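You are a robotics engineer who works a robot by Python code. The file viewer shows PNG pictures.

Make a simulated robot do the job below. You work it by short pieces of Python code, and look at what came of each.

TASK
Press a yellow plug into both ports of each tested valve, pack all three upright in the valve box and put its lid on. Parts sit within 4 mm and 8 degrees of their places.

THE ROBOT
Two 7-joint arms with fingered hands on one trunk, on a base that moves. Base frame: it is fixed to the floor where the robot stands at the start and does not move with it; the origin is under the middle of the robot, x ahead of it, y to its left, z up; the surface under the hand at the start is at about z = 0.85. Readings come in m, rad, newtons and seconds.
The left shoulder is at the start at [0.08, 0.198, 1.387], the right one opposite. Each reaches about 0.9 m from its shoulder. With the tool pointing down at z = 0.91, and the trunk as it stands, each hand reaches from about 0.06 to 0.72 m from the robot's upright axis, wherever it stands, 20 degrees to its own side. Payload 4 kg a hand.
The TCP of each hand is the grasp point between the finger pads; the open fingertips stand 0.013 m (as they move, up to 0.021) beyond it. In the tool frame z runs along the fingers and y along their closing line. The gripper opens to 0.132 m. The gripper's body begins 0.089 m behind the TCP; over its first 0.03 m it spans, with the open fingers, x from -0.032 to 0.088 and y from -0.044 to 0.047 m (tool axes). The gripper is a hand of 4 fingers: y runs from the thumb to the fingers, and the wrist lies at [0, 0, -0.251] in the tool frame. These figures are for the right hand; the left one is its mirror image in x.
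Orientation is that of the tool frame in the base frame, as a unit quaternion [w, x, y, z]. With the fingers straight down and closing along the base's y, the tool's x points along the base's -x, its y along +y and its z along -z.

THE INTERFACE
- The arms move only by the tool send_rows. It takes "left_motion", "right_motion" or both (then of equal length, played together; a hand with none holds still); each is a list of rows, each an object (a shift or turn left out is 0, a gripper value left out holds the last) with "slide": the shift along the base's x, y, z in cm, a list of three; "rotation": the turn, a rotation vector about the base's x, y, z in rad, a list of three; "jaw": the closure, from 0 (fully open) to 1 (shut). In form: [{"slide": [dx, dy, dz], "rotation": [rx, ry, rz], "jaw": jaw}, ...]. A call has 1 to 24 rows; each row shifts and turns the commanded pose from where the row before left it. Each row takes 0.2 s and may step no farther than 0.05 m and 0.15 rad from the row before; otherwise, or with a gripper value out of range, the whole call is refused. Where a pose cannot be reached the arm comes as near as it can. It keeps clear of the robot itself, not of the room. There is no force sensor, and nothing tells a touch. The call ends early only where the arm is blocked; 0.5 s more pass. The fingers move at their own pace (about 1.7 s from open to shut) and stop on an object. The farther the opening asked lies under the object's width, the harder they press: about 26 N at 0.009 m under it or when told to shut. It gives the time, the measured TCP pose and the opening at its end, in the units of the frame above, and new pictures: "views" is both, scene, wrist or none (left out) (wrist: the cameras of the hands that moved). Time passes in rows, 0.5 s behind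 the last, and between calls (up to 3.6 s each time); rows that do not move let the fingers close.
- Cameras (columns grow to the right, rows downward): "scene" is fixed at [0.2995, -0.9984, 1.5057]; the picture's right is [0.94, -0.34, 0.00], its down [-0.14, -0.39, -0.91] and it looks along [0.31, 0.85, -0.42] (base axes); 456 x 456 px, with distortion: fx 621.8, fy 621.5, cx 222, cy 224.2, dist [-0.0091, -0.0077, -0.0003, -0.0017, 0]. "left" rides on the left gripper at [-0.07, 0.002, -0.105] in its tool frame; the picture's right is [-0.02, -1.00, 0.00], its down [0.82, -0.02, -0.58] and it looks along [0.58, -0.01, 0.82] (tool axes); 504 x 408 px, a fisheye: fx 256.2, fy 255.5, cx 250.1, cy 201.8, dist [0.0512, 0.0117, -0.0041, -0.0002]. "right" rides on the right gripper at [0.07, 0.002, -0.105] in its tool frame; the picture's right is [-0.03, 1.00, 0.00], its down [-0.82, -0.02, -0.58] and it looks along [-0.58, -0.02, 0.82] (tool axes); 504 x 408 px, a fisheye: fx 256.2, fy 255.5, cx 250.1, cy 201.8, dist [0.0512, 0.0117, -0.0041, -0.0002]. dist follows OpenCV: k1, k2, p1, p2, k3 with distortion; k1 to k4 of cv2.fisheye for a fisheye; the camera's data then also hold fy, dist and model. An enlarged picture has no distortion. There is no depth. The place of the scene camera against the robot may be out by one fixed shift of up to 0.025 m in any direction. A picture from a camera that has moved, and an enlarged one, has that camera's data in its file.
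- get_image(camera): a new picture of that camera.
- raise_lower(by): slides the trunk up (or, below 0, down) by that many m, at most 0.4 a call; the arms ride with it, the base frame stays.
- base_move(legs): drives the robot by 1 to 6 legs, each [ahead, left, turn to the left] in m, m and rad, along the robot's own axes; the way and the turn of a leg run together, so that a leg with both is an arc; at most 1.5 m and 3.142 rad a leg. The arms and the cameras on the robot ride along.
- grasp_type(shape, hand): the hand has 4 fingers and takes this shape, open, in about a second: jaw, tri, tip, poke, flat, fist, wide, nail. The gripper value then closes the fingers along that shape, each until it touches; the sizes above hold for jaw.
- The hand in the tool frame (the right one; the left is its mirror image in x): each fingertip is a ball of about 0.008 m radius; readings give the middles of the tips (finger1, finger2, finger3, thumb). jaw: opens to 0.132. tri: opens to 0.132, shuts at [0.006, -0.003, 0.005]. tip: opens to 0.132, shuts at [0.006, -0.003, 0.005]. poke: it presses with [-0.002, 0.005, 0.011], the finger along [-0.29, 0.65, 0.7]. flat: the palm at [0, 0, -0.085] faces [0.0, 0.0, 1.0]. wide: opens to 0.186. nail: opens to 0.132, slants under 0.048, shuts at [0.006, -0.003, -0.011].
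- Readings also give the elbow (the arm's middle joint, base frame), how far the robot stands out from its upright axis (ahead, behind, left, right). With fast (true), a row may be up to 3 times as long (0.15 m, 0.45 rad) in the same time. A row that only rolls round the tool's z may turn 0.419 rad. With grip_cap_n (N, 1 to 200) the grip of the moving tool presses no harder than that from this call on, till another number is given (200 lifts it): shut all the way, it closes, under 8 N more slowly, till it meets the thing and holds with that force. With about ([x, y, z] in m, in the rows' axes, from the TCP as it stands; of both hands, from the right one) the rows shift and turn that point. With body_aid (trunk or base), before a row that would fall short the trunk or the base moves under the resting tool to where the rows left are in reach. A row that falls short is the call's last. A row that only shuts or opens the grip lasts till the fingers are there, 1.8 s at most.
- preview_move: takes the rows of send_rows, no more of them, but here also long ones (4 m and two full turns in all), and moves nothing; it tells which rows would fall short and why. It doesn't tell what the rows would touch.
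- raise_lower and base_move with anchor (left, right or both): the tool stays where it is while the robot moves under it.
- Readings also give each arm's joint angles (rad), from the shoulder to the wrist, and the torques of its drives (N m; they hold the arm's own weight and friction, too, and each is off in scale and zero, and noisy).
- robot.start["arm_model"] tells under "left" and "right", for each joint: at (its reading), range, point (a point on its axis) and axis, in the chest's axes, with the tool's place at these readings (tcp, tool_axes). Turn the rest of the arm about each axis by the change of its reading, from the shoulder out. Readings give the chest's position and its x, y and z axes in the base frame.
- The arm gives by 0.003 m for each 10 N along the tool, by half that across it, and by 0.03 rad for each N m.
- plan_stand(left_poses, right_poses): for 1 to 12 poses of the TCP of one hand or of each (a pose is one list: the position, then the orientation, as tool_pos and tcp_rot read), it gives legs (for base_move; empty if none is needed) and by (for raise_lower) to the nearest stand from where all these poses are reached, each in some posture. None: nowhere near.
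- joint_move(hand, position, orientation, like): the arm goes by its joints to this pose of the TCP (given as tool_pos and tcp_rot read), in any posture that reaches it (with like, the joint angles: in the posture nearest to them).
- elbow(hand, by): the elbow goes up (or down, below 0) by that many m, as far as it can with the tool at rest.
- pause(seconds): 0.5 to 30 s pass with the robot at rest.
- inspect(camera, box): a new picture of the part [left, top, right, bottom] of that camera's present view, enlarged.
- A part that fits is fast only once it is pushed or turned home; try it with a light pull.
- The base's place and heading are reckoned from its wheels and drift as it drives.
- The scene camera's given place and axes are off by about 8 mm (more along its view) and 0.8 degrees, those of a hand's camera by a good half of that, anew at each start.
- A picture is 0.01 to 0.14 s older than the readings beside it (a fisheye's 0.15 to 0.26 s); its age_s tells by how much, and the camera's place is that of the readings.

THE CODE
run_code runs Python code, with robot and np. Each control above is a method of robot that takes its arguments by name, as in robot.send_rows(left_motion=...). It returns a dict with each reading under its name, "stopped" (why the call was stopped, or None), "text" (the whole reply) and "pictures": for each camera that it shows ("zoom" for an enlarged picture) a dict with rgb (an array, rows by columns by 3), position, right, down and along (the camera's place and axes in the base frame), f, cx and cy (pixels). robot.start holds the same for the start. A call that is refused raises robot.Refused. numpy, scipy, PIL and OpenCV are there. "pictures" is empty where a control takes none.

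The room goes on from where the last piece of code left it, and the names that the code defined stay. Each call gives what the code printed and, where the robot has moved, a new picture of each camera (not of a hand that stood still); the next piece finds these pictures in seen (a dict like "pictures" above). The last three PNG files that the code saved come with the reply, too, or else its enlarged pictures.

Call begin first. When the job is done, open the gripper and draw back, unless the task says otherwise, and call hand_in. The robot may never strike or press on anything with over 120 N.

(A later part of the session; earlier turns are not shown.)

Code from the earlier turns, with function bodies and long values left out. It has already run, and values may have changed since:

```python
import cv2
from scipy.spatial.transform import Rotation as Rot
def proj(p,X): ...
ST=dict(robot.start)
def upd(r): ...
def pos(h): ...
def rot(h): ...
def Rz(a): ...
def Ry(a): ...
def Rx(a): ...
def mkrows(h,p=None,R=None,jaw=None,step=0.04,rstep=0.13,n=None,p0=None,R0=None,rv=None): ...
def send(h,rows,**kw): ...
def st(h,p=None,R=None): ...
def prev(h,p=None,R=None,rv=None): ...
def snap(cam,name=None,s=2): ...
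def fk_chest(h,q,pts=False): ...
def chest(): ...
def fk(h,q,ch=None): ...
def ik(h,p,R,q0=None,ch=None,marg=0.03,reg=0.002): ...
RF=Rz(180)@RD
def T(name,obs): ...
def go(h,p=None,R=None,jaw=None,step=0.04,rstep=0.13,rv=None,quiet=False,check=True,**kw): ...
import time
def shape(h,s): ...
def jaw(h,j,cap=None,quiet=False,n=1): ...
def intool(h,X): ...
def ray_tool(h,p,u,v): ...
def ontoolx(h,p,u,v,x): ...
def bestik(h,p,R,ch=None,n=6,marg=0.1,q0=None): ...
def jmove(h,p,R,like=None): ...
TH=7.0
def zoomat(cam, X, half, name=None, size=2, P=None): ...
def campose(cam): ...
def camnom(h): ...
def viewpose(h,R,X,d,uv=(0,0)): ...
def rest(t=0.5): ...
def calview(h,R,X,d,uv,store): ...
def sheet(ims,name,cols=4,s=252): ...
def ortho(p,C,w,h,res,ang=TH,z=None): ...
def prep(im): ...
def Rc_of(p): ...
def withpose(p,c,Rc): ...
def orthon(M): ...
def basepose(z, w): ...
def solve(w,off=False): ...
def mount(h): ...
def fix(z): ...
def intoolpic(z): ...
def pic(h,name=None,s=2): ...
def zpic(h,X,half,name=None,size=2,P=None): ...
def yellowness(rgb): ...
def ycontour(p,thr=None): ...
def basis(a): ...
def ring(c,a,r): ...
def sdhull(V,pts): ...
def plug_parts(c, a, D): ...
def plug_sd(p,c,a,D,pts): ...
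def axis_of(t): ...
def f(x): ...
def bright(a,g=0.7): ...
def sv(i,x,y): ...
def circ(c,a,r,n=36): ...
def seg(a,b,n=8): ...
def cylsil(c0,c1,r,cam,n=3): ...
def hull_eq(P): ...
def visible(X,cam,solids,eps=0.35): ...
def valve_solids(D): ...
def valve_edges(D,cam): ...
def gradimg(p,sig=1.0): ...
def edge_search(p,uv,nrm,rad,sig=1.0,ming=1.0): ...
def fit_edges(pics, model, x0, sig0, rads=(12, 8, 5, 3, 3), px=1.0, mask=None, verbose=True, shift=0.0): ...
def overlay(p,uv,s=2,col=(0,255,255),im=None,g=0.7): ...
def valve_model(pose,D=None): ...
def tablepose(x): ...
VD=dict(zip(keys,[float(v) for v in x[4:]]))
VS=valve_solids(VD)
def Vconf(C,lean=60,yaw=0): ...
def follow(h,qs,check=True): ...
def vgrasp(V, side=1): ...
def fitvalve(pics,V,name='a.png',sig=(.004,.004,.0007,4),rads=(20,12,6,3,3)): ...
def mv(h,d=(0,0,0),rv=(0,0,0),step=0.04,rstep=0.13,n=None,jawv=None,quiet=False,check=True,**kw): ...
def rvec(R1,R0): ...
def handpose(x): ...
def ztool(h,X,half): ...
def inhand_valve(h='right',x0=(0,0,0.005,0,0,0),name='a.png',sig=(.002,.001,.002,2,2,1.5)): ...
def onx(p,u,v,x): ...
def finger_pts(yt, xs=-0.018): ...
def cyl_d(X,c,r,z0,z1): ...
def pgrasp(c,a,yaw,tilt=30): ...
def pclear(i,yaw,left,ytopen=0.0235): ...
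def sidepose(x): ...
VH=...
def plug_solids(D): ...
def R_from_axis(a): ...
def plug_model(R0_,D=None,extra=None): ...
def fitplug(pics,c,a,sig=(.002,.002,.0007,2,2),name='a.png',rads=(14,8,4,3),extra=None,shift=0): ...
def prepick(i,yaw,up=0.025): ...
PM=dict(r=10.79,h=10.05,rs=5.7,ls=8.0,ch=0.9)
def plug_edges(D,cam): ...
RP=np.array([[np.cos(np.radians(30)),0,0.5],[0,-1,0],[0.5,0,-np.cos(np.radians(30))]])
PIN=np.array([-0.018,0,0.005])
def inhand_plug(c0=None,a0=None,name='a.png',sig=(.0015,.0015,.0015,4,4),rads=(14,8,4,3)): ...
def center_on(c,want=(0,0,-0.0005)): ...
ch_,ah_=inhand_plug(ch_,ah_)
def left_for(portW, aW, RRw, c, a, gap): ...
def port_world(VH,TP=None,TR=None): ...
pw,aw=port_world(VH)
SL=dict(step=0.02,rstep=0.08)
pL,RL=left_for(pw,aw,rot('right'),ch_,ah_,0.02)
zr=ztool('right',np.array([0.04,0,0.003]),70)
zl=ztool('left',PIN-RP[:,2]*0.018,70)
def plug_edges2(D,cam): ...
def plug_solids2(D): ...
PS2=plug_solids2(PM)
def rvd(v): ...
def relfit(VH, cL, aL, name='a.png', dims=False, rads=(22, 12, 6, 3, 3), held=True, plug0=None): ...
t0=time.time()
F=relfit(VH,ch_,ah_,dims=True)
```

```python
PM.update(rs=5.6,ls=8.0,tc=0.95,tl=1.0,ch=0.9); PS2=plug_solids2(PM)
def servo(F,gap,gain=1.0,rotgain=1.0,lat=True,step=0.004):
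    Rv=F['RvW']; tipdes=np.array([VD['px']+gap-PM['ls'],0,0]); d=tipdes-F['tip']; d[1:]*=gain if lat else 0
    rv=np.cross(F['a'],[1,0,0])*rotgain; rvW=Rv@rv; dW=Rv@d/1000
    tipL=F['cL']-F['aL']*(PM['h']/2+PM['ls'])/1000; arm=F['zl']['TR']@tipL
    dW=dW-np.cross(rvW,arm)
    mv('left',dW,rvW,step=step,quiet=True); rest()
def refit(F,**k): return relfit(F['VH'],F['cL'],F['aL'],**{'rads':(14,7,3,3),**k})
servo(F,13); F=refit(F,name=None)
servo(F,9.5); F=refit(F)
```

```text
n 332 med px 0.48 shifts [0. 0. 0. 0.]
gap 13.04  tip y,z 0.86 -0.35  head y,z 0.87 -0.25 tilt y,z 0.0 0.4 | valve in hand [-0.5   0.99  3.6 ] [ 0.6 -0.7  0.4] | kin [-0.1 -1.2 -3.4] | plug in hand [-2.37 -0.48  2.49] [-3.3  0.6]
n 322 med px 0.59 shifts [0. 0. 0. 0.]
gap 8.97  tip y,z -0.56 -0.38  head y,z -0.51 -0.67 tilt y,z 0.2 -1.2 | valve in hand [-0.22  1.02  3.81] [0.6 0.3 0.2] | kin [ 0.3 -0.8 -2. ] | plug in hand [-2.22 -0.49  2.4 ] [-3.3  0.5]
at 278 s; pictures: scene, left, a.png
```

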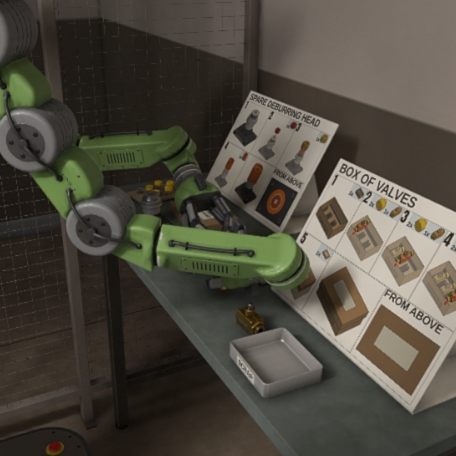

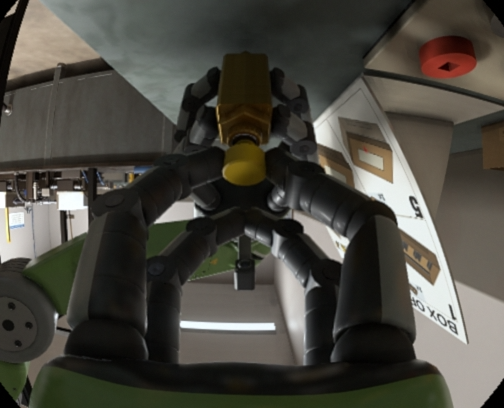

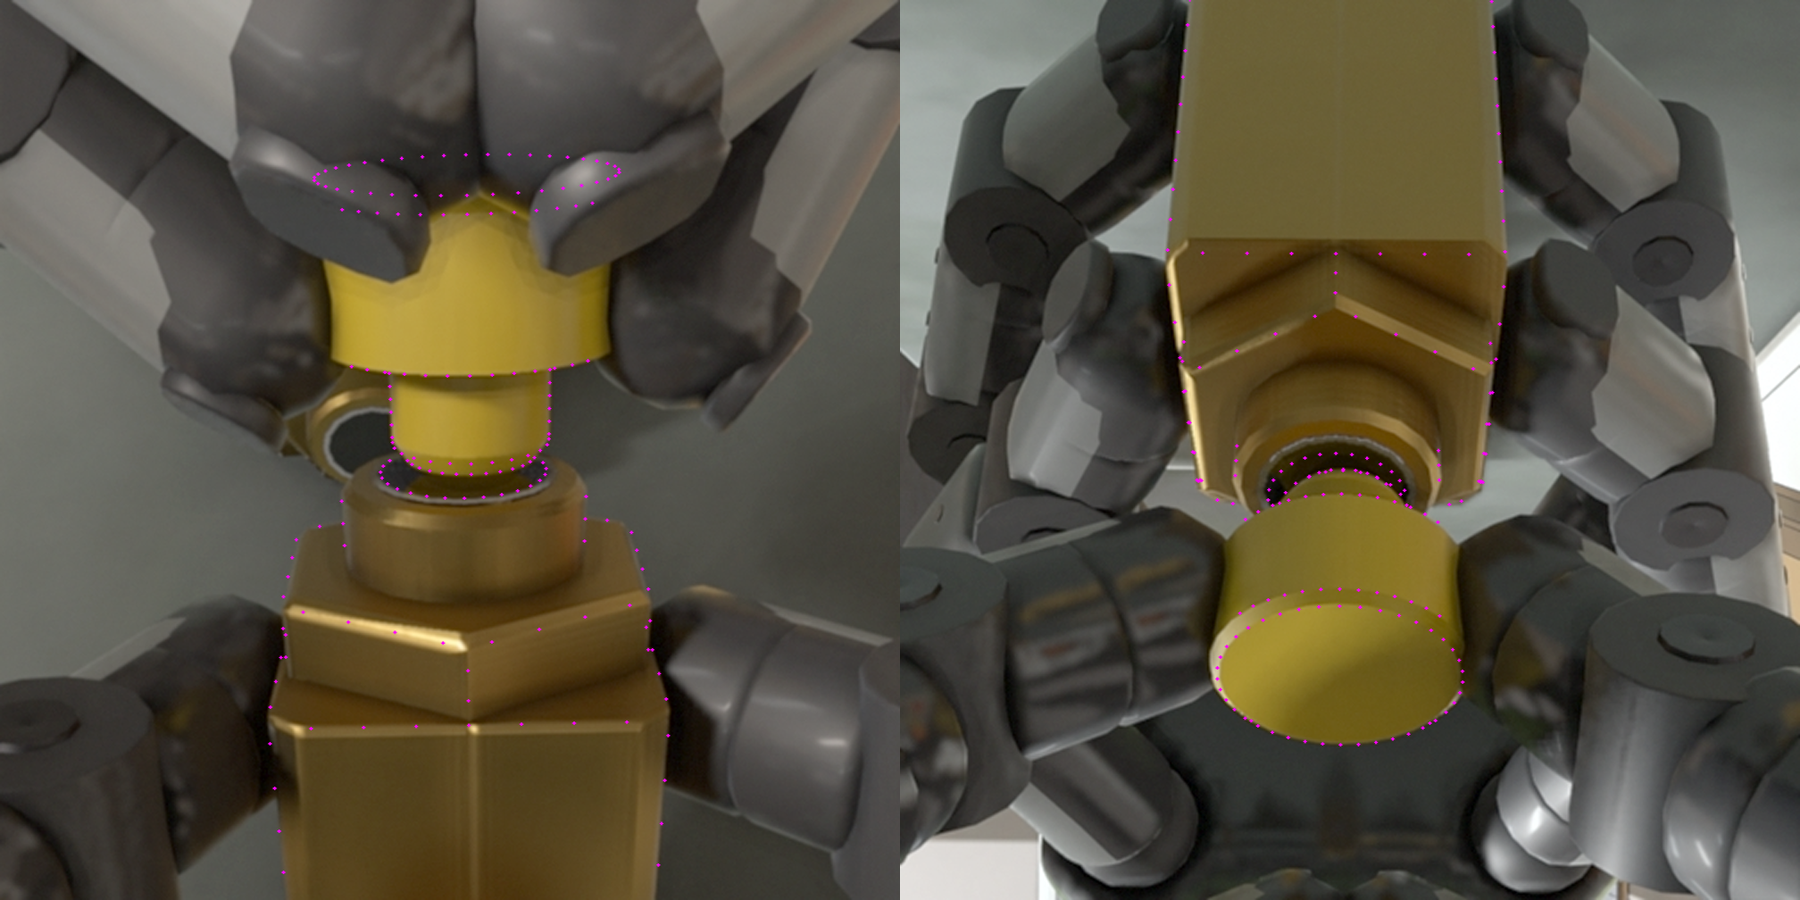

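```python
def grad2(p,sig=1.5):
    k='_G%g'%sig
    if k not in p:
        g=gradimg(p,sig); p[k]=(cv2.Sobel(g,cv2.CV_32F,1,0,ksize=1)/2,cv2.Sobel(g,cv2.CV_32F,0,1,ksize=1)/2)
    return p[k]
def score_shifts(p,X,Tn,D):
    # edge support of the points X for each 3D shift in D
    gx,gy=grad2(p); uv=proj(p,X); t=proj(p,X+Tn*1e-4)-uv; t/=np.linalg.norm(t,axis=1)[:,None]+1e-12; nr=np.c_[-t[:,1],t[:,0]]
    U=proj(p,(X[None]+D[:,None]).reshape(-1,3)).reshape(len(D),len(X),2).astype(np.float32)
    a=cv2.remap(gx,U[...,0],U[...,1],cv2.INTER_LINEAR); b=cv2.remap(gy,U[...,0],U[...,1],cv2.INTER_LINEAR)
    g=np.linalg.norm(a*nr[None,:,0,None]+b*nr[None,:,1,None],axis=2)
    return np.sqrt(g).sum(1)
def grid(r,s_):
    a=np.arange(-r,r+1e-9,s_); return np.stack(np.meshgrid(a,a,a,indexing='ij'),-1).reshape(-1,3)
KIN=np.array([-0.0002,-0.0011,-0.0030])
def relfit(VH,cL,aL,name='a.png',rads=(6,4,3),psig=(0.0007,2)):
    zr=ztool('right',np.array([0.036,0,0.003]),70); zl=ztool('left',PIN-RP[:,2]*0.014,70)
    pr=intoolpic(zr); pl=intoolpic(zl); pr['k']='r'; pl['k']='l'
    R_RL=zr['TR'].T@zl['TR']; t_RL=zr['TR'].T@(zl['TP']-zr['TP'])
    yt=np.array([0,1.,0]); yt-=aL*(aL@yt); yt/=np.linalg.norm(yt); Rp0=np.array([np.cross(yt,aL),yt,aL]).T
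    piv=t_RL+R_RL@cL
    def parts(x):
        cv,Rv=handpose(x[:6]); Rl=rvd(x[9:12])@R_RL; tl=piv+x[6:9]-Rl@cL
        return cv,Rv,tl,Rl,x[12:15],Rp0@rvd([x[15],x[16],0])
    def m(x,p,wantvis,split=False):
        cv,Rv,tl,Rl,cp,Rp=parts(x)
        if p['k']=='r': cp,Rp=tl+Rl@cp,Rl@Rp
        else: cv,Rv=Rl.T@(cv-tl),Rl.T@Rv
        camv=Rv.T@(p['position']-cv)*1000; camp=Rp.T@(p['position']-cp)*1000
        Xv,Tv=valve_edges(VD,camv); Xp,Tp=plug_edges2(PM,camp); Xvw=cv+Xv@Rv.T/1000; Xpw=cp+Xp@Rp.T/1000; vis=None
        if wantvis:
            v1=visible(Xv,camv,VS)&visible((Xvw-cp)@Rp*1000,camp,PS2,-0.3)&(Xv[:,0]>-15)
            v2=visible(Xp,camp,PS2,0.12)&visible((Xpw-cv)@Rv*1000,camv,VS,-0.3)
            if p['k']=='r': v2&=Xp[:,2]<0
            vis=np.r_[v1,v2]
            if split: return (Xvw[v1],(Tv@Rv.T)[v1]),(Xpw[v2],(Tp@Rp.T)[v2])
        return np.vstack([Xvw,Xpw]),np.vstack([Tv@Rv.T,Tp@Rp.T]),vis
    x0=np.r_[VH,KIN,np.zeros(3),cL,0,0]; sg=np.r_[[.0005]*3,[.7]*3,[.002]*3,[.3]*3,[psig[0]]*3,[psig[1]]*2]
    # own-camera coarse shifts first, then the hand-to-hand shift
    G=grid(0.0024,0.0003); pen=(G**2).sum(1)/0.001**2
    k=(score_shifts(pr,*m(x0,pr,True,True)[0],G)-2*pen).argmax(); x0[:3]+=G[k]
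    k=(score_shifts(pl,*m(x0,pl,True,True)[1],G)-2*pen).argmax(); x0[12:15]+=G[k]
    G=grid(0.0036,0.0003)
    sc=score_shifts(pr,*m(x0,pr,True,True)[1],G)+score_shifts(pl,*m(x0,pl,True,True)[0],-G@R_RL)
    x0[6:9]+=G[(sc-0.5*(G**2).sum(1)/0.001**2).argmax()]
    x,sd=fit_edges([pr,pl],m,x0,sg,rads=rads)
    cv,Rv,tl,Rl,cp,Rp=parts(x); c=Rv.T@(tl+Rl@cp-cv)*1000; a=Rv.T@Rl@Rp[:,2]
    tip=c-a*(PM['h']/2+PM['ls']); gap=c[0]-PM['h']/2-VD['px']
    print(f"gap {gap:.2f}  tip y,z {tip[1]:.2f} {tip[2]:.2f}  head y,z {c[1]:.2f} {c[2]:.2f} tilt y,z {np.degrees(a[1]):.1f} {np.degrees(a[2]):.1f} | valve in hand {np.round(x[:3]*1000,2)} {np.round(x[3:6],1)} | kin {np.round(x[6:9]*1000,1)} | plug in hand {np.round(RP.T@(cp-PIN)*1000,2)} {np.round(np.degrees(RP.T@Rp[:,2])[:2],1)}")
    if name:
        ims=[]
        for p in(pr,pl): X,_,vis=m(x,p,True); ims.append(overlay(p,proj(p,X[vis]),col=(255,0,255)))
        sheet(ims,name,2,800)
    return dict(VH=x[:6],cL=cp,aL=Rp[:,2],c=c,a=a,tip=tip,gap=gap,RvW=zr['TR']@Rv,x=x,zl=zl,zr=zr)
def refit(F,**k): return relfit(F['VH'],F['cL'],F['aL'],**k)
t0=time.time(); F=relfit(np.r_[-0.0005,0.001,0.00365,0.55,-0.7,0.35],F['cL'],F['aL']); print(time.time()-t0)
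```

```text
n 292 med px 0.41 shifts [0. 0. 0. 0.]
gap 9.35  tip y,z -0.52 0.71  head y,z -0.50 0.56 tilt y,z 0.1 -0.7 | valve in hand [-0.41  1.01  3.81] [ 0.6 -0.3  0.3] | kin [ 0.4 -0.7 -2.8] | plug in hand [-2.24 -0.5   2.42] [-3.3  0.6]
14.149909973144531
at 278 s; pictures: a.png
```

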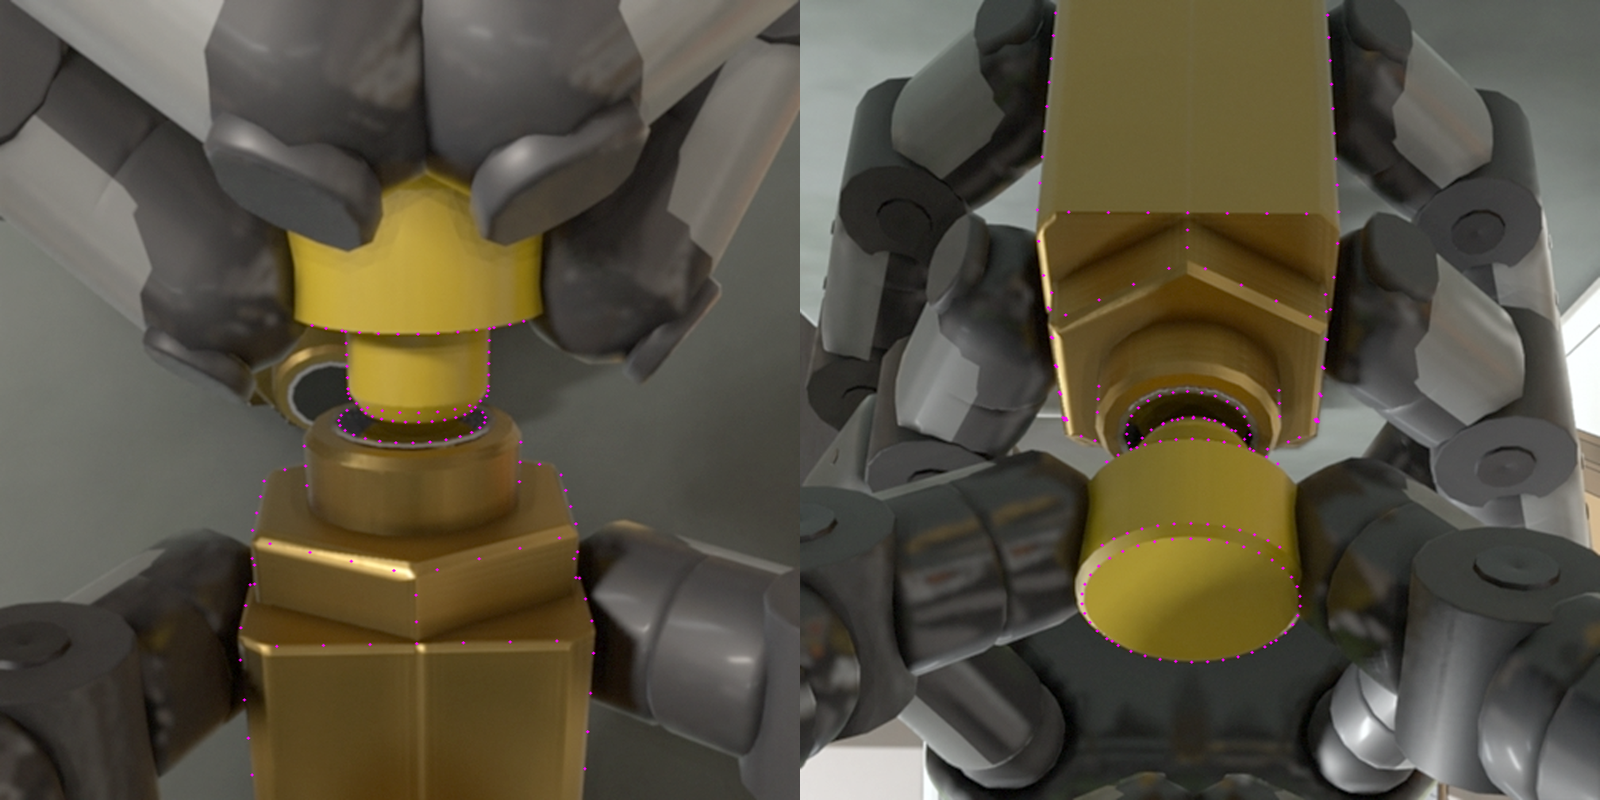

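```python
servo(F,8.7,gain=0.8,rotgain=0); F=refit(F,name=None)
if np.hypot(*F['tip'][1:])>0.5: servo(F,8.6,gain=0.7,rotgain=0); F=refit(F,name=None)
servo(F,6,gain=0.5,rotgain=0,step=0.0015); F=refit(F)
```

```text
n 291 med px 0.42 shifts [0. 0. 0. 0.]
gap 9.28  tip y,z -0.44 0.69  head y,z -0.44 0.53 tilt y,z 0.0 -0.7 | valve in hand [-0.41  1.04  3.9 ] [ 0.6 -0.2  0.3] | kin [ 0.4 -0.8 -2.7] | plug in hand [-2.14 -0.52  2.35] [-3.3  0.7]
n 291 med px 0.42 shifts [0. 0. 0. 0.]
gap 8.41  tip y,z 0.02 0.27  head y,z 0.03 0.14 tilt y,z 0.1 -0.6 | valve in hand [-0.41  1.02  3.86] [ 0.6 -0.2  0.3] | kin [-0.5 -0.6 -4. ] | plug in hand [-2.21 -0.5   2.39] [-3.2  0.6]
n 234 med px 0.41 shifts [0. 0. 0. 0.]
gap 6.65  tip y,z -0.05 0.22  head y,z 0.06 -0.16 tilt y,z 0.4 -1.6 | valve in hand [-0.25  0.94  3.96] [ 0.8 -0.1  0.5] | kin [ 0.1 -1.2 -4. ] | plug in hand [-2.29 -0.54  2.62] [-4.6  0.4]
at 281 s; pictures: scene, left, a.png
```

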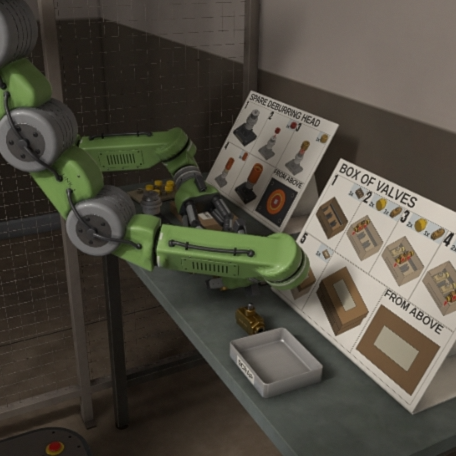

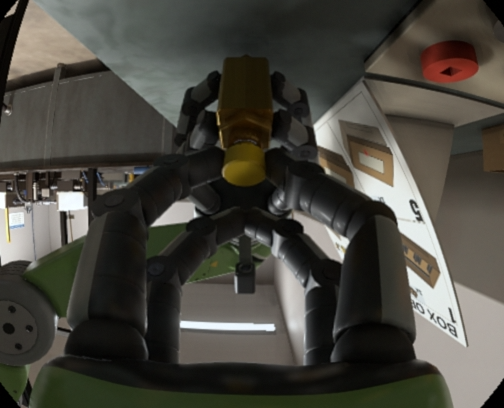

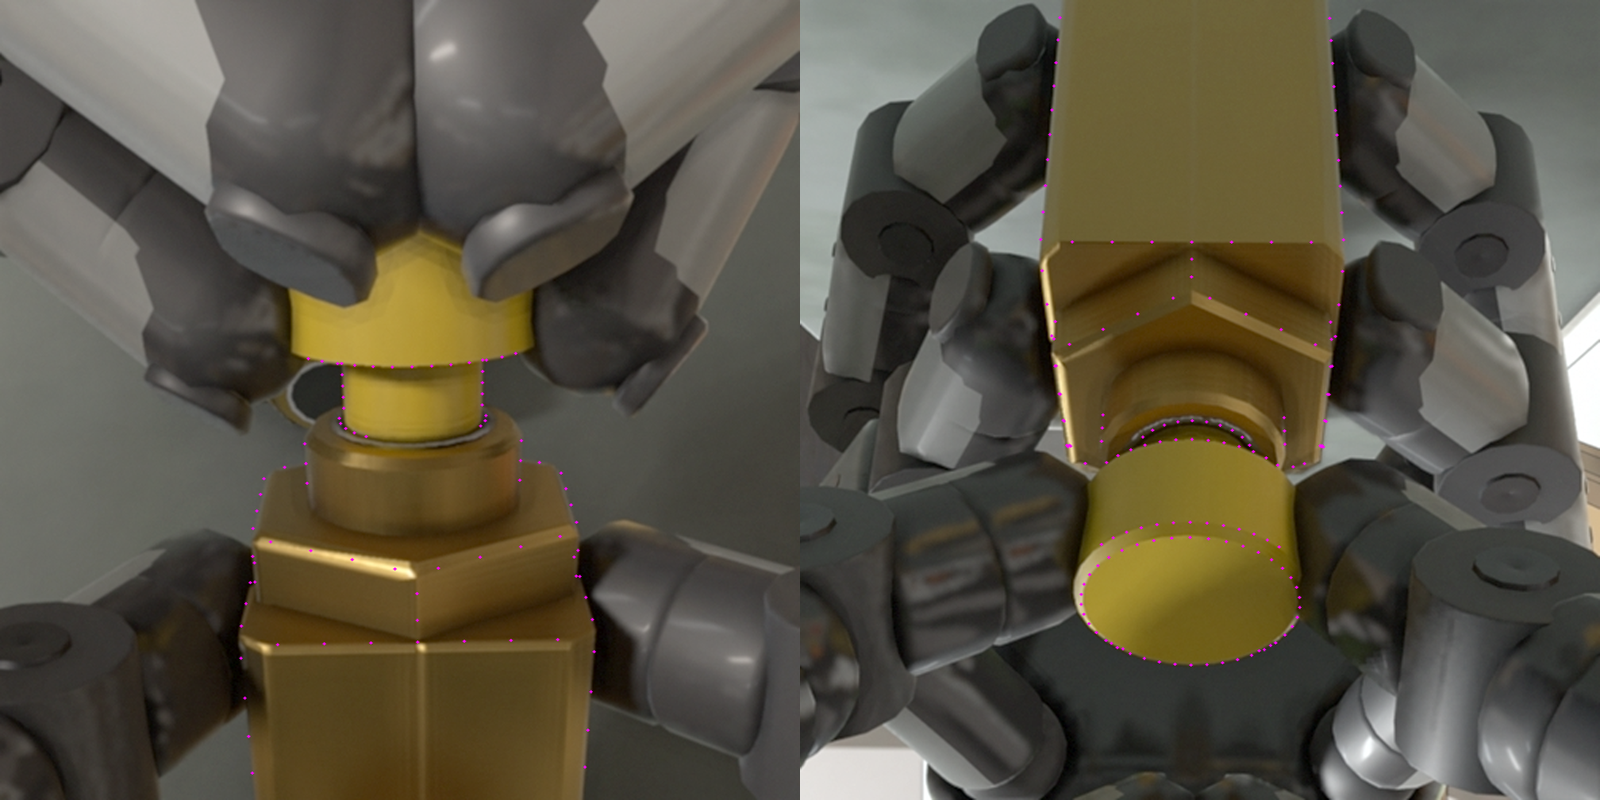

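```python
def push(F,mm,lat=(0,0)):
    mv('left',F['RvW']@np.array([-mm,lat[0],lat[1]])/1000,step=0.0012,quiet=True); rest()
for i in range(3):
    g0=F['gap']; push(F,2); F=refit(F,psig=(0.001,4))
    print(ST['left_joint torques'],ST['right_joint torques'])
    if g0-F['gap']<0.7: break
```

```text
n 232 med px 0.42 shifts [0. 0. 0. 0.]
gap 5.92  tip y,z 0.08 0.18  head y,z 0.21 -0.29 tilt y,z 0.6 -2.1 | valve in hand [-0.48  0.95  4.03] [ 0.6 -0.3  0.6] | kin [ 0.8 -1.  -2.7] | plug in hand [-2.25 -0.65  2.72] [-5.   0.4]
[-0.47, 7.5, 11.28, 7.15, 0.28, 0.32, -0.04] [0.75, 13.54, 15.21, 5.32, 2.01, 2.27, 0.09]
n 227 med px 0.44 shifts [0. 0. 0. 0.]
gap 5.24  tip y,z 0.09 0.16  head y,z 0.24 -0.11 tilt y,z 0.7 -1.2 | valve in hand [-0.58  1.    3.95] [ 0.5 -0.3  0.7] | kin [-0.  -0.8 -3. ] | plug in hand [-2.24 -0.75  2.92] [-4.1  0.4]
[-0.87, 7.08, 11.12, 6.98, 0.22, 0.31, -0.01] [-0.34, 13.43, 16.14, 5.24, 2.35, 2.51, 0.11]
at 284 s; pictures: scene, a.png
```

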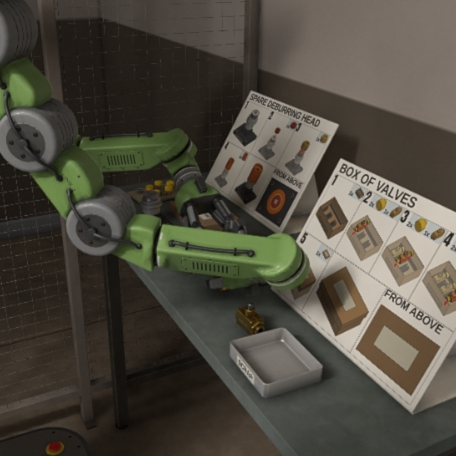

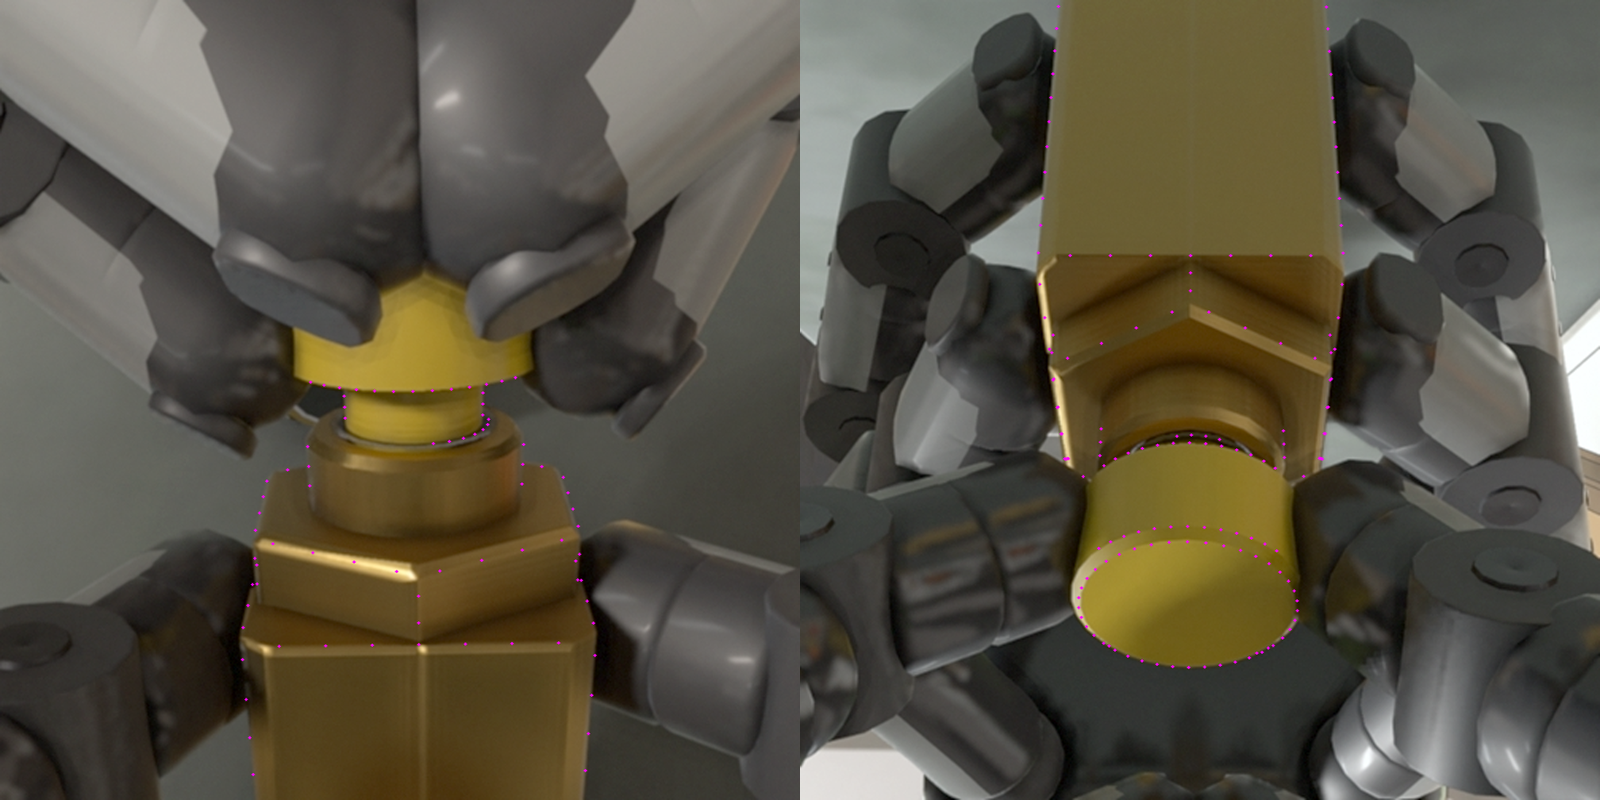

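```python
for i in range(4):
    g0=F['gap']; v0=F['VH'].copy(); c0=F['cL'].copy(); push(F,2); F=refit(F,psig=(0.001,4))
    print(ST['left_joint torques'],ST['right_joint torques'])
    if np.linalg.norm(F['VH'][:3]-v0[:3])>0.001 or np.linalg.norm(F['cL']-c0)>0.001 or F['gap']<0.4 or abs(F['a'][1:]).max()>0.08: break
```

```text
n 222 med px 0.42 shifts [0. 0. 0. 0.]
gap 4.43  tip y,z 0.08 0.26  head y,z 0.28 -0.17 tilt y,z 0.9 -1.9 | valve in hand [-0.68  1.04  4.03] [ 0.4 -0.3  0.6] | kin [ 2.3 -0.8 -1.8] | plug in hand [-2.12 -0.85  3.  ] [-4.8  0.3]
[-1.37, 6.54, 10.13, 6.22, -0.02, 0.14, -0.03] [-0.27, 13.76, 16.35, 5.41, 2.74, 2.89, 0.12]
n 201 med px 0.42 shifts [0. 0. 0. 0.]
gap 1.94  tip y,z -0.03 0.24  head y,z 0.18 -0.05 tilt y,z 0.9 -1.3 | valve in hand [-0.62  1.07  4.06] [ 0.5 -0.4  0.5] | kin [ 1.  -1.  -2.5] | plug in hand [-2.21 -0.91  3.13] [-4.5  0.1]
[-0.8, 6.53, 10.11, 5.86, -0.24, 0.11, -0.03] [-0.02, 13.77, 16.28, 5.32, 2.72, 2.91, 0.16]
n 197 med px 0.38 shifts [0. 0. 0. 0.]
gap 1.76  tip y,z 0.06 0.44  head y,z 0.18 0.15 tilt y,z 0.5 -1.3 | valve in hand [-0.58  1.01  4.01] [ 0.9 -0.1  0.4] | kin [ 0.8 -1.9 -2.4] | plug in hand [-1.93 -0.94  2.97] [-4.4  0.3]
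[-1.1, 6.28, 9.74, 5.44, -0.51, 0.17, -0.05] [-0.75, 13.53, 16.14, 5.64, 3.07, 3.23, 0.18]
n 199 med px 0.39 shifts [0. 0. 0. 0.]
gap 1.61  tip y,z 0.04 0.55  head y,z 0.12 0.26 tilt y,z 0.4 -1.3 | valve in hand [-0.56  1.02  4.13] [0.9 0.2 0.5] | kin [ 0.4 -0.8 -3. ] | plug in hand [-1.87 -0.98  2.94] [-4.2  0.3]
[-1.15, 5.98, 8.89, 4.53, -0.91, 0.19, -0.09] [-1.26, 13.48, 16.46, 5.87, 3.57, 3.64, 0.14]
at 288 s; pictures: scene, left, a.png
```

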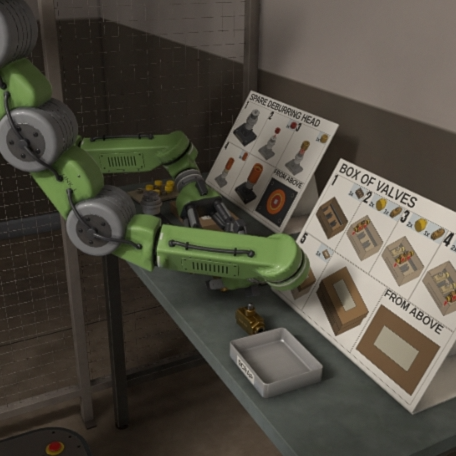

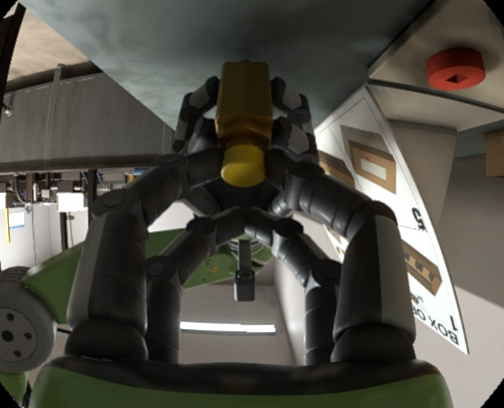

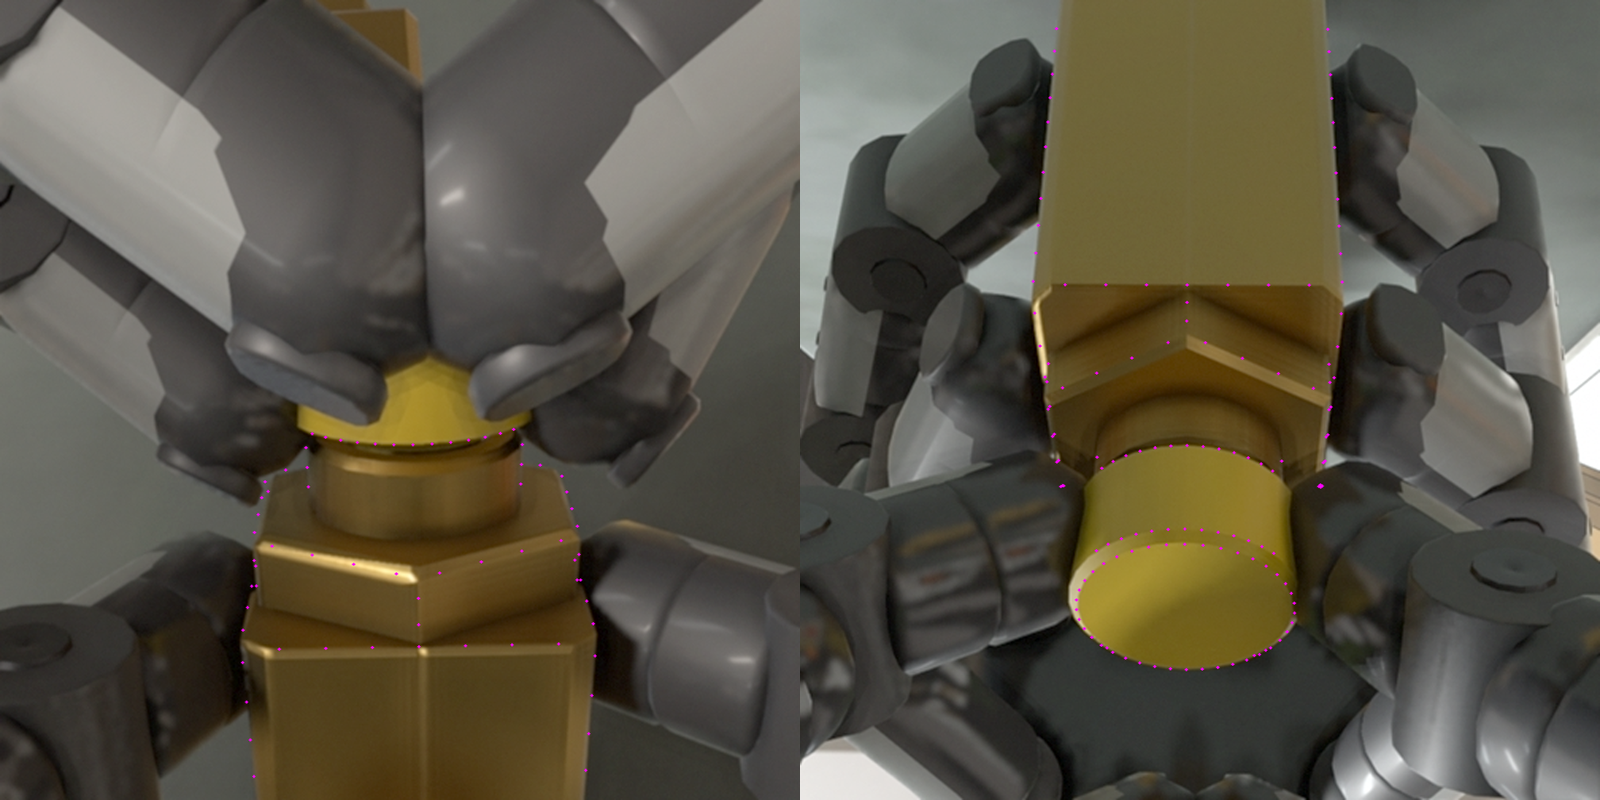

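```python
push(F,-6); print(ST['left_joint torques'],ST['right_joint torques']); F=refit(F,psig=(0.001,4),name=None)
jaw('left',0.76); rest()
def relfit_free(F,name='a.png'):
    # the plug is not held: predict where it is in the left hand from the valve
    rest(); zl=pic('left'); zr=pic('right'); cv,Rv=handpose(F['VH'])
    cW=zr['TP']+zr['TR']@(cv+Rv@F['c']/1000-KIN); aW=zr['TR']@Rv@F['a']
    return relfit(F['VH'],zl['TR'].T@(cW-zl['TP']),zl['TR'].T@aW,name=name,psig=(0.0015,3))
F=relfit_free(F)
```

```text
[-1.06, 6.76, 10.78, 6.85, 0.37, 0.07, -0.01] [0.33, 13.72, 16.57, 5.83, 2.22, 2.6, 0.22]
n 196 med px 0.35 shifts [0. 0. 0. 0.]
gap 1.49  tip y,z 0.12 0.78  head y,z 0.20 0.37 tilt y,z 0.4 -1.8 | valve in hand [-0.24  0.89  4.28] [0.9 0.4 0.4] | kin [ 1.9 -0.1 -2.5] | plug in hand [-1.54 -0.74  2.54] [-4.2  0.3]
jaw 0.76 0.0302 [[-0.0176, 0.0235, 0.0046], [0.0185, 0.0228, 0.0058], [0.0184, -0.0235, 0.0056], [-0.0175, -0.0237, 0.0065]]
n 202 med px 0.4 shifts [0. 0. 0. 0.]
gap 1.58  tip y,z 0.06 0.29  head y,z 0.21 0.06 tilt y,z 0.7 -1.0 | valve in hand [-0.42  0.98  4.15] [0.7 0.  0.4] | kin [ 0.9  0.5 -3.4] | plug in hand [-1.41 -0.16  4.68] [-3.6  0.1]
at 293 s; pictures: scene, left, a.png
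```

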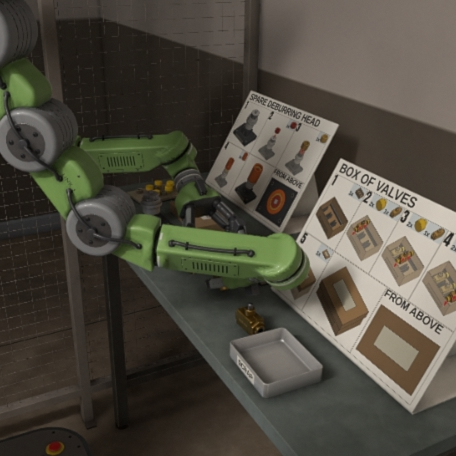

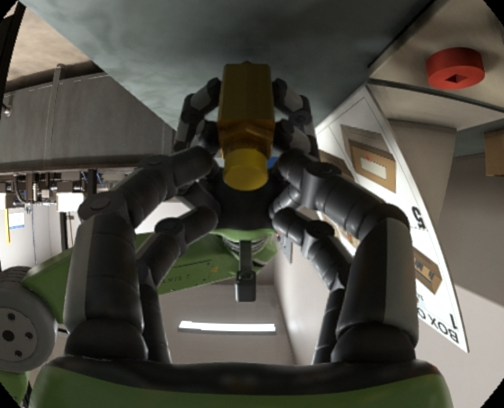

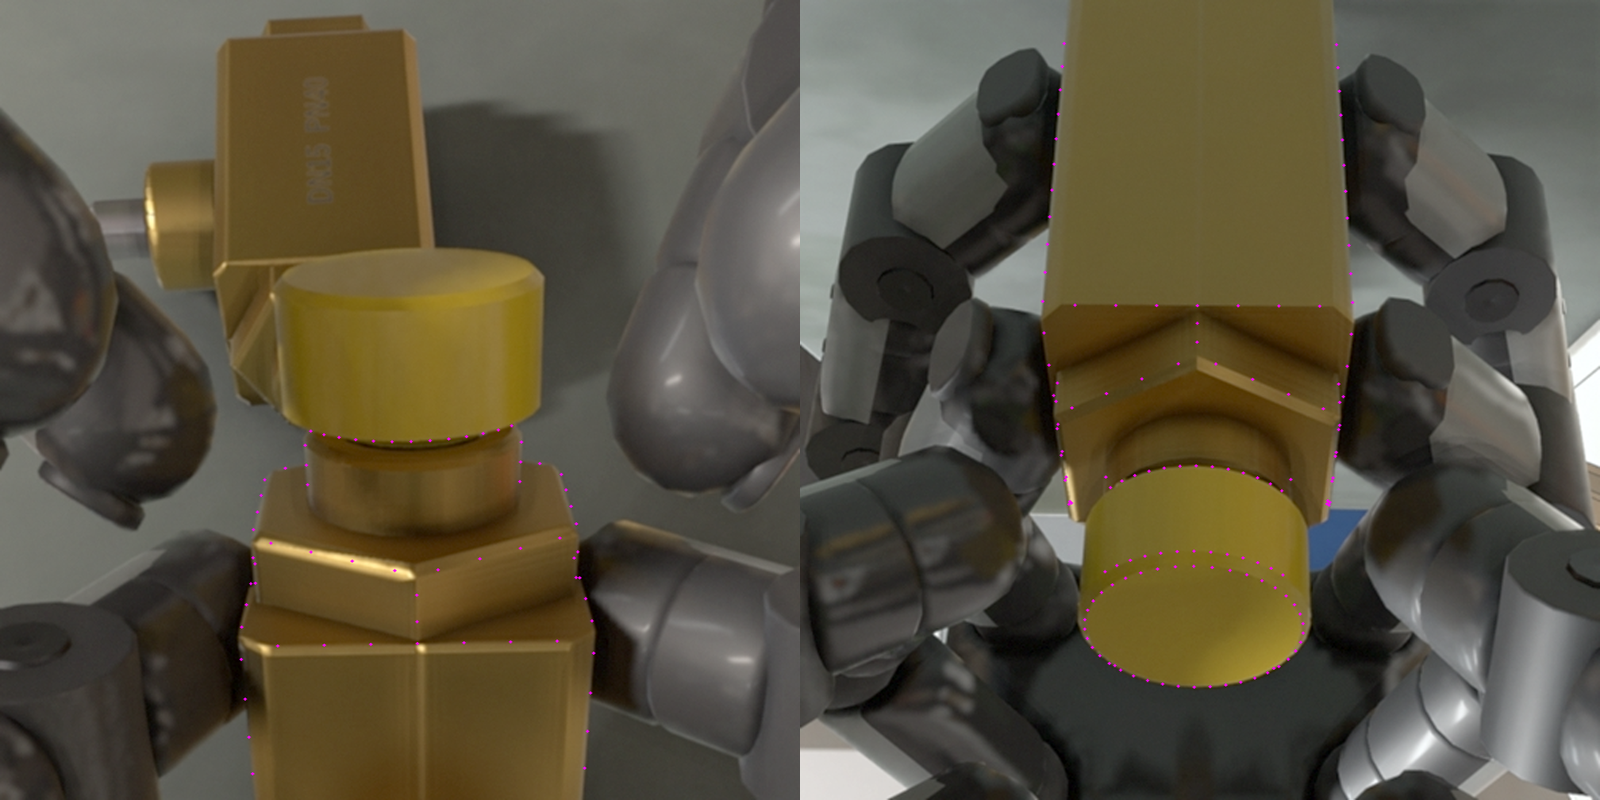

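```python
center_on(F['cL'],want=(0,0,-0.0025)); F=relfit_free(F,name=None)
jaw('left',1,cap=5,n=2); jaw('left',1,cap=200,n=2)
F=relfit_free(F,name='b.png')
for i in range(4):
    g0=F['gap']; v0=F['VH'].copy(); c0=F['cL'].copy(); push(F,2.5); F=refit(F,psig=(0.001,4))
    print(ST['left_joint torques'],ST['right_joint torques'])
    if np.linalg.norm(F['VH'][:3]-v0[:3])>0.001 or np.linalg.norm(F['cL']-c0)>0.0015 or F['gap']<0.3 or abs(F['a'][1:]).max()>0.08: break
```

```text
n 204 med px 0.4 shifts [0. 0. 0. 0.]
gap 1.58  tip y,z 0.12 0.29  head y,z 0.26 0.08 tilt y,z 0.6 -0.9 | valve in hand [-0.4   0.95  3.97] [ 0.8 -0.1  0.4] | kin [-0.2 -0.1 -2.5] | plug in hand [ 0.03 -0.11 -2.12] [-3.5  0.1]
jaw 1 0.0106 [[-0.0176, 0.0183, 0.0057], [0.0172, 0.007, 0.0061], [0.0181, -0.0058, 0.006], [-0.0187, -0.0166, 0.0047]]
jaw 1 0.0115 [[-0.0182, 0.0161, 0.0038], [0.0177, 0.0056, 0.0039], [0.018, -0.0037, 0.004], [-0.0179, -0.0144, 0.0042]]
n 205 med px 0.43 shifts [0. 0. 0. 0.]
gap 1.62  tip y,z 0.14 0.23  head y,z 0.40 0.02 tilt y,z 1.1 -0.9 | valve in hand [-0.37  0.92  4.15] [ 0.7 -0.2  0.2] | kin [-0.1 -0.4 -3.4] | plug in hand [-0.71 -0.74 -1.19] [-3.8 -0.7]
n 202 med px 0.42 shifts [0. 0. 0. 0.]
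gap 1.57  tip y,z 0.07 0.28  head y,z 0.36 0.07 tilt y,z 1.3 -0.9 | valve in hand [-0.4   0.96  3.94] [ 0.8 -0.3  0.3] | kin [ 0.4 -0.2 -3.7] | plug in hand [-0.74 -0.91 -0.84] [-3.9 -0.7]
[-0.66, 7.55, 12.51, 8.13, 0.86, 0.33, 0.02] [1.05, 13.07, 15.44, 5.14, 1.54, 2.0, 0.16]
n 204 med px 0.43 shifts [0. 0. 0. 0.]
gap 1.52  tip y,z 0.10 0.28  head y,z 0.47 -0.05 tilt y,z 1.6 -1.5 | valve in hand [-0.55  0.99  4.03] [ 0.8 -0.4  0.3] | kin [ 0.4 -0.2 -3. ] | plug in hand [-0.73 -1.14 -0.39] [-4.5 -0.8]
[-0.87, 6.7, 11.08, 6.82, 0.24, 0.21, 0.0] [-0.15, 13.17, 15.91, 5.41, 2.26, 2.57, 0.18]
n 196 med px 0.38 shifts [0. 0. 0. 0.]
gap 0.39  tip y,z 0.00 0.36  head y,z 0.42 -0.08 tilt y,z 1.8 -1.9 | valve in hand [-0.61  0.99  3.99] [ 0.8 -0.2  0.3] | kin [ 0.9 -0.6 -3.2] | plug in hand [-0.76 -1.19 -0.18] [-4.9 -1. ]
[-1.37, 6.67, 10.16, 6.21, 0.09, 0.17, -0.01] [-0.38, 13.67, 15.99, 5.5, 2.68, 2.99, 0.1]
n 196 med px 0.37 shifts [0. 0. 0. 0.]
gap -0.10  tip y,z 0.05 0.22  head y,z 0.14 0.20 tilt y,z 0.4 -0.1 | valve in hand [-0.85  1.02  4.24] [ 0.5 -0.4  0.3] | kin [ 2.2 -0.1 -3.3] | plug in hand [-0.92 -1.1  -0.3 ] [-3.3  0.5]
[-1.51, 5.89, 9.22, 5.36, -0.4, 0.0, -0.05] [-0.53, 13.75, 17.05, 5.98, 3.24, 3.51, 0.19]
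at 302 s; pictures: scene, left, b.png, a.png
```

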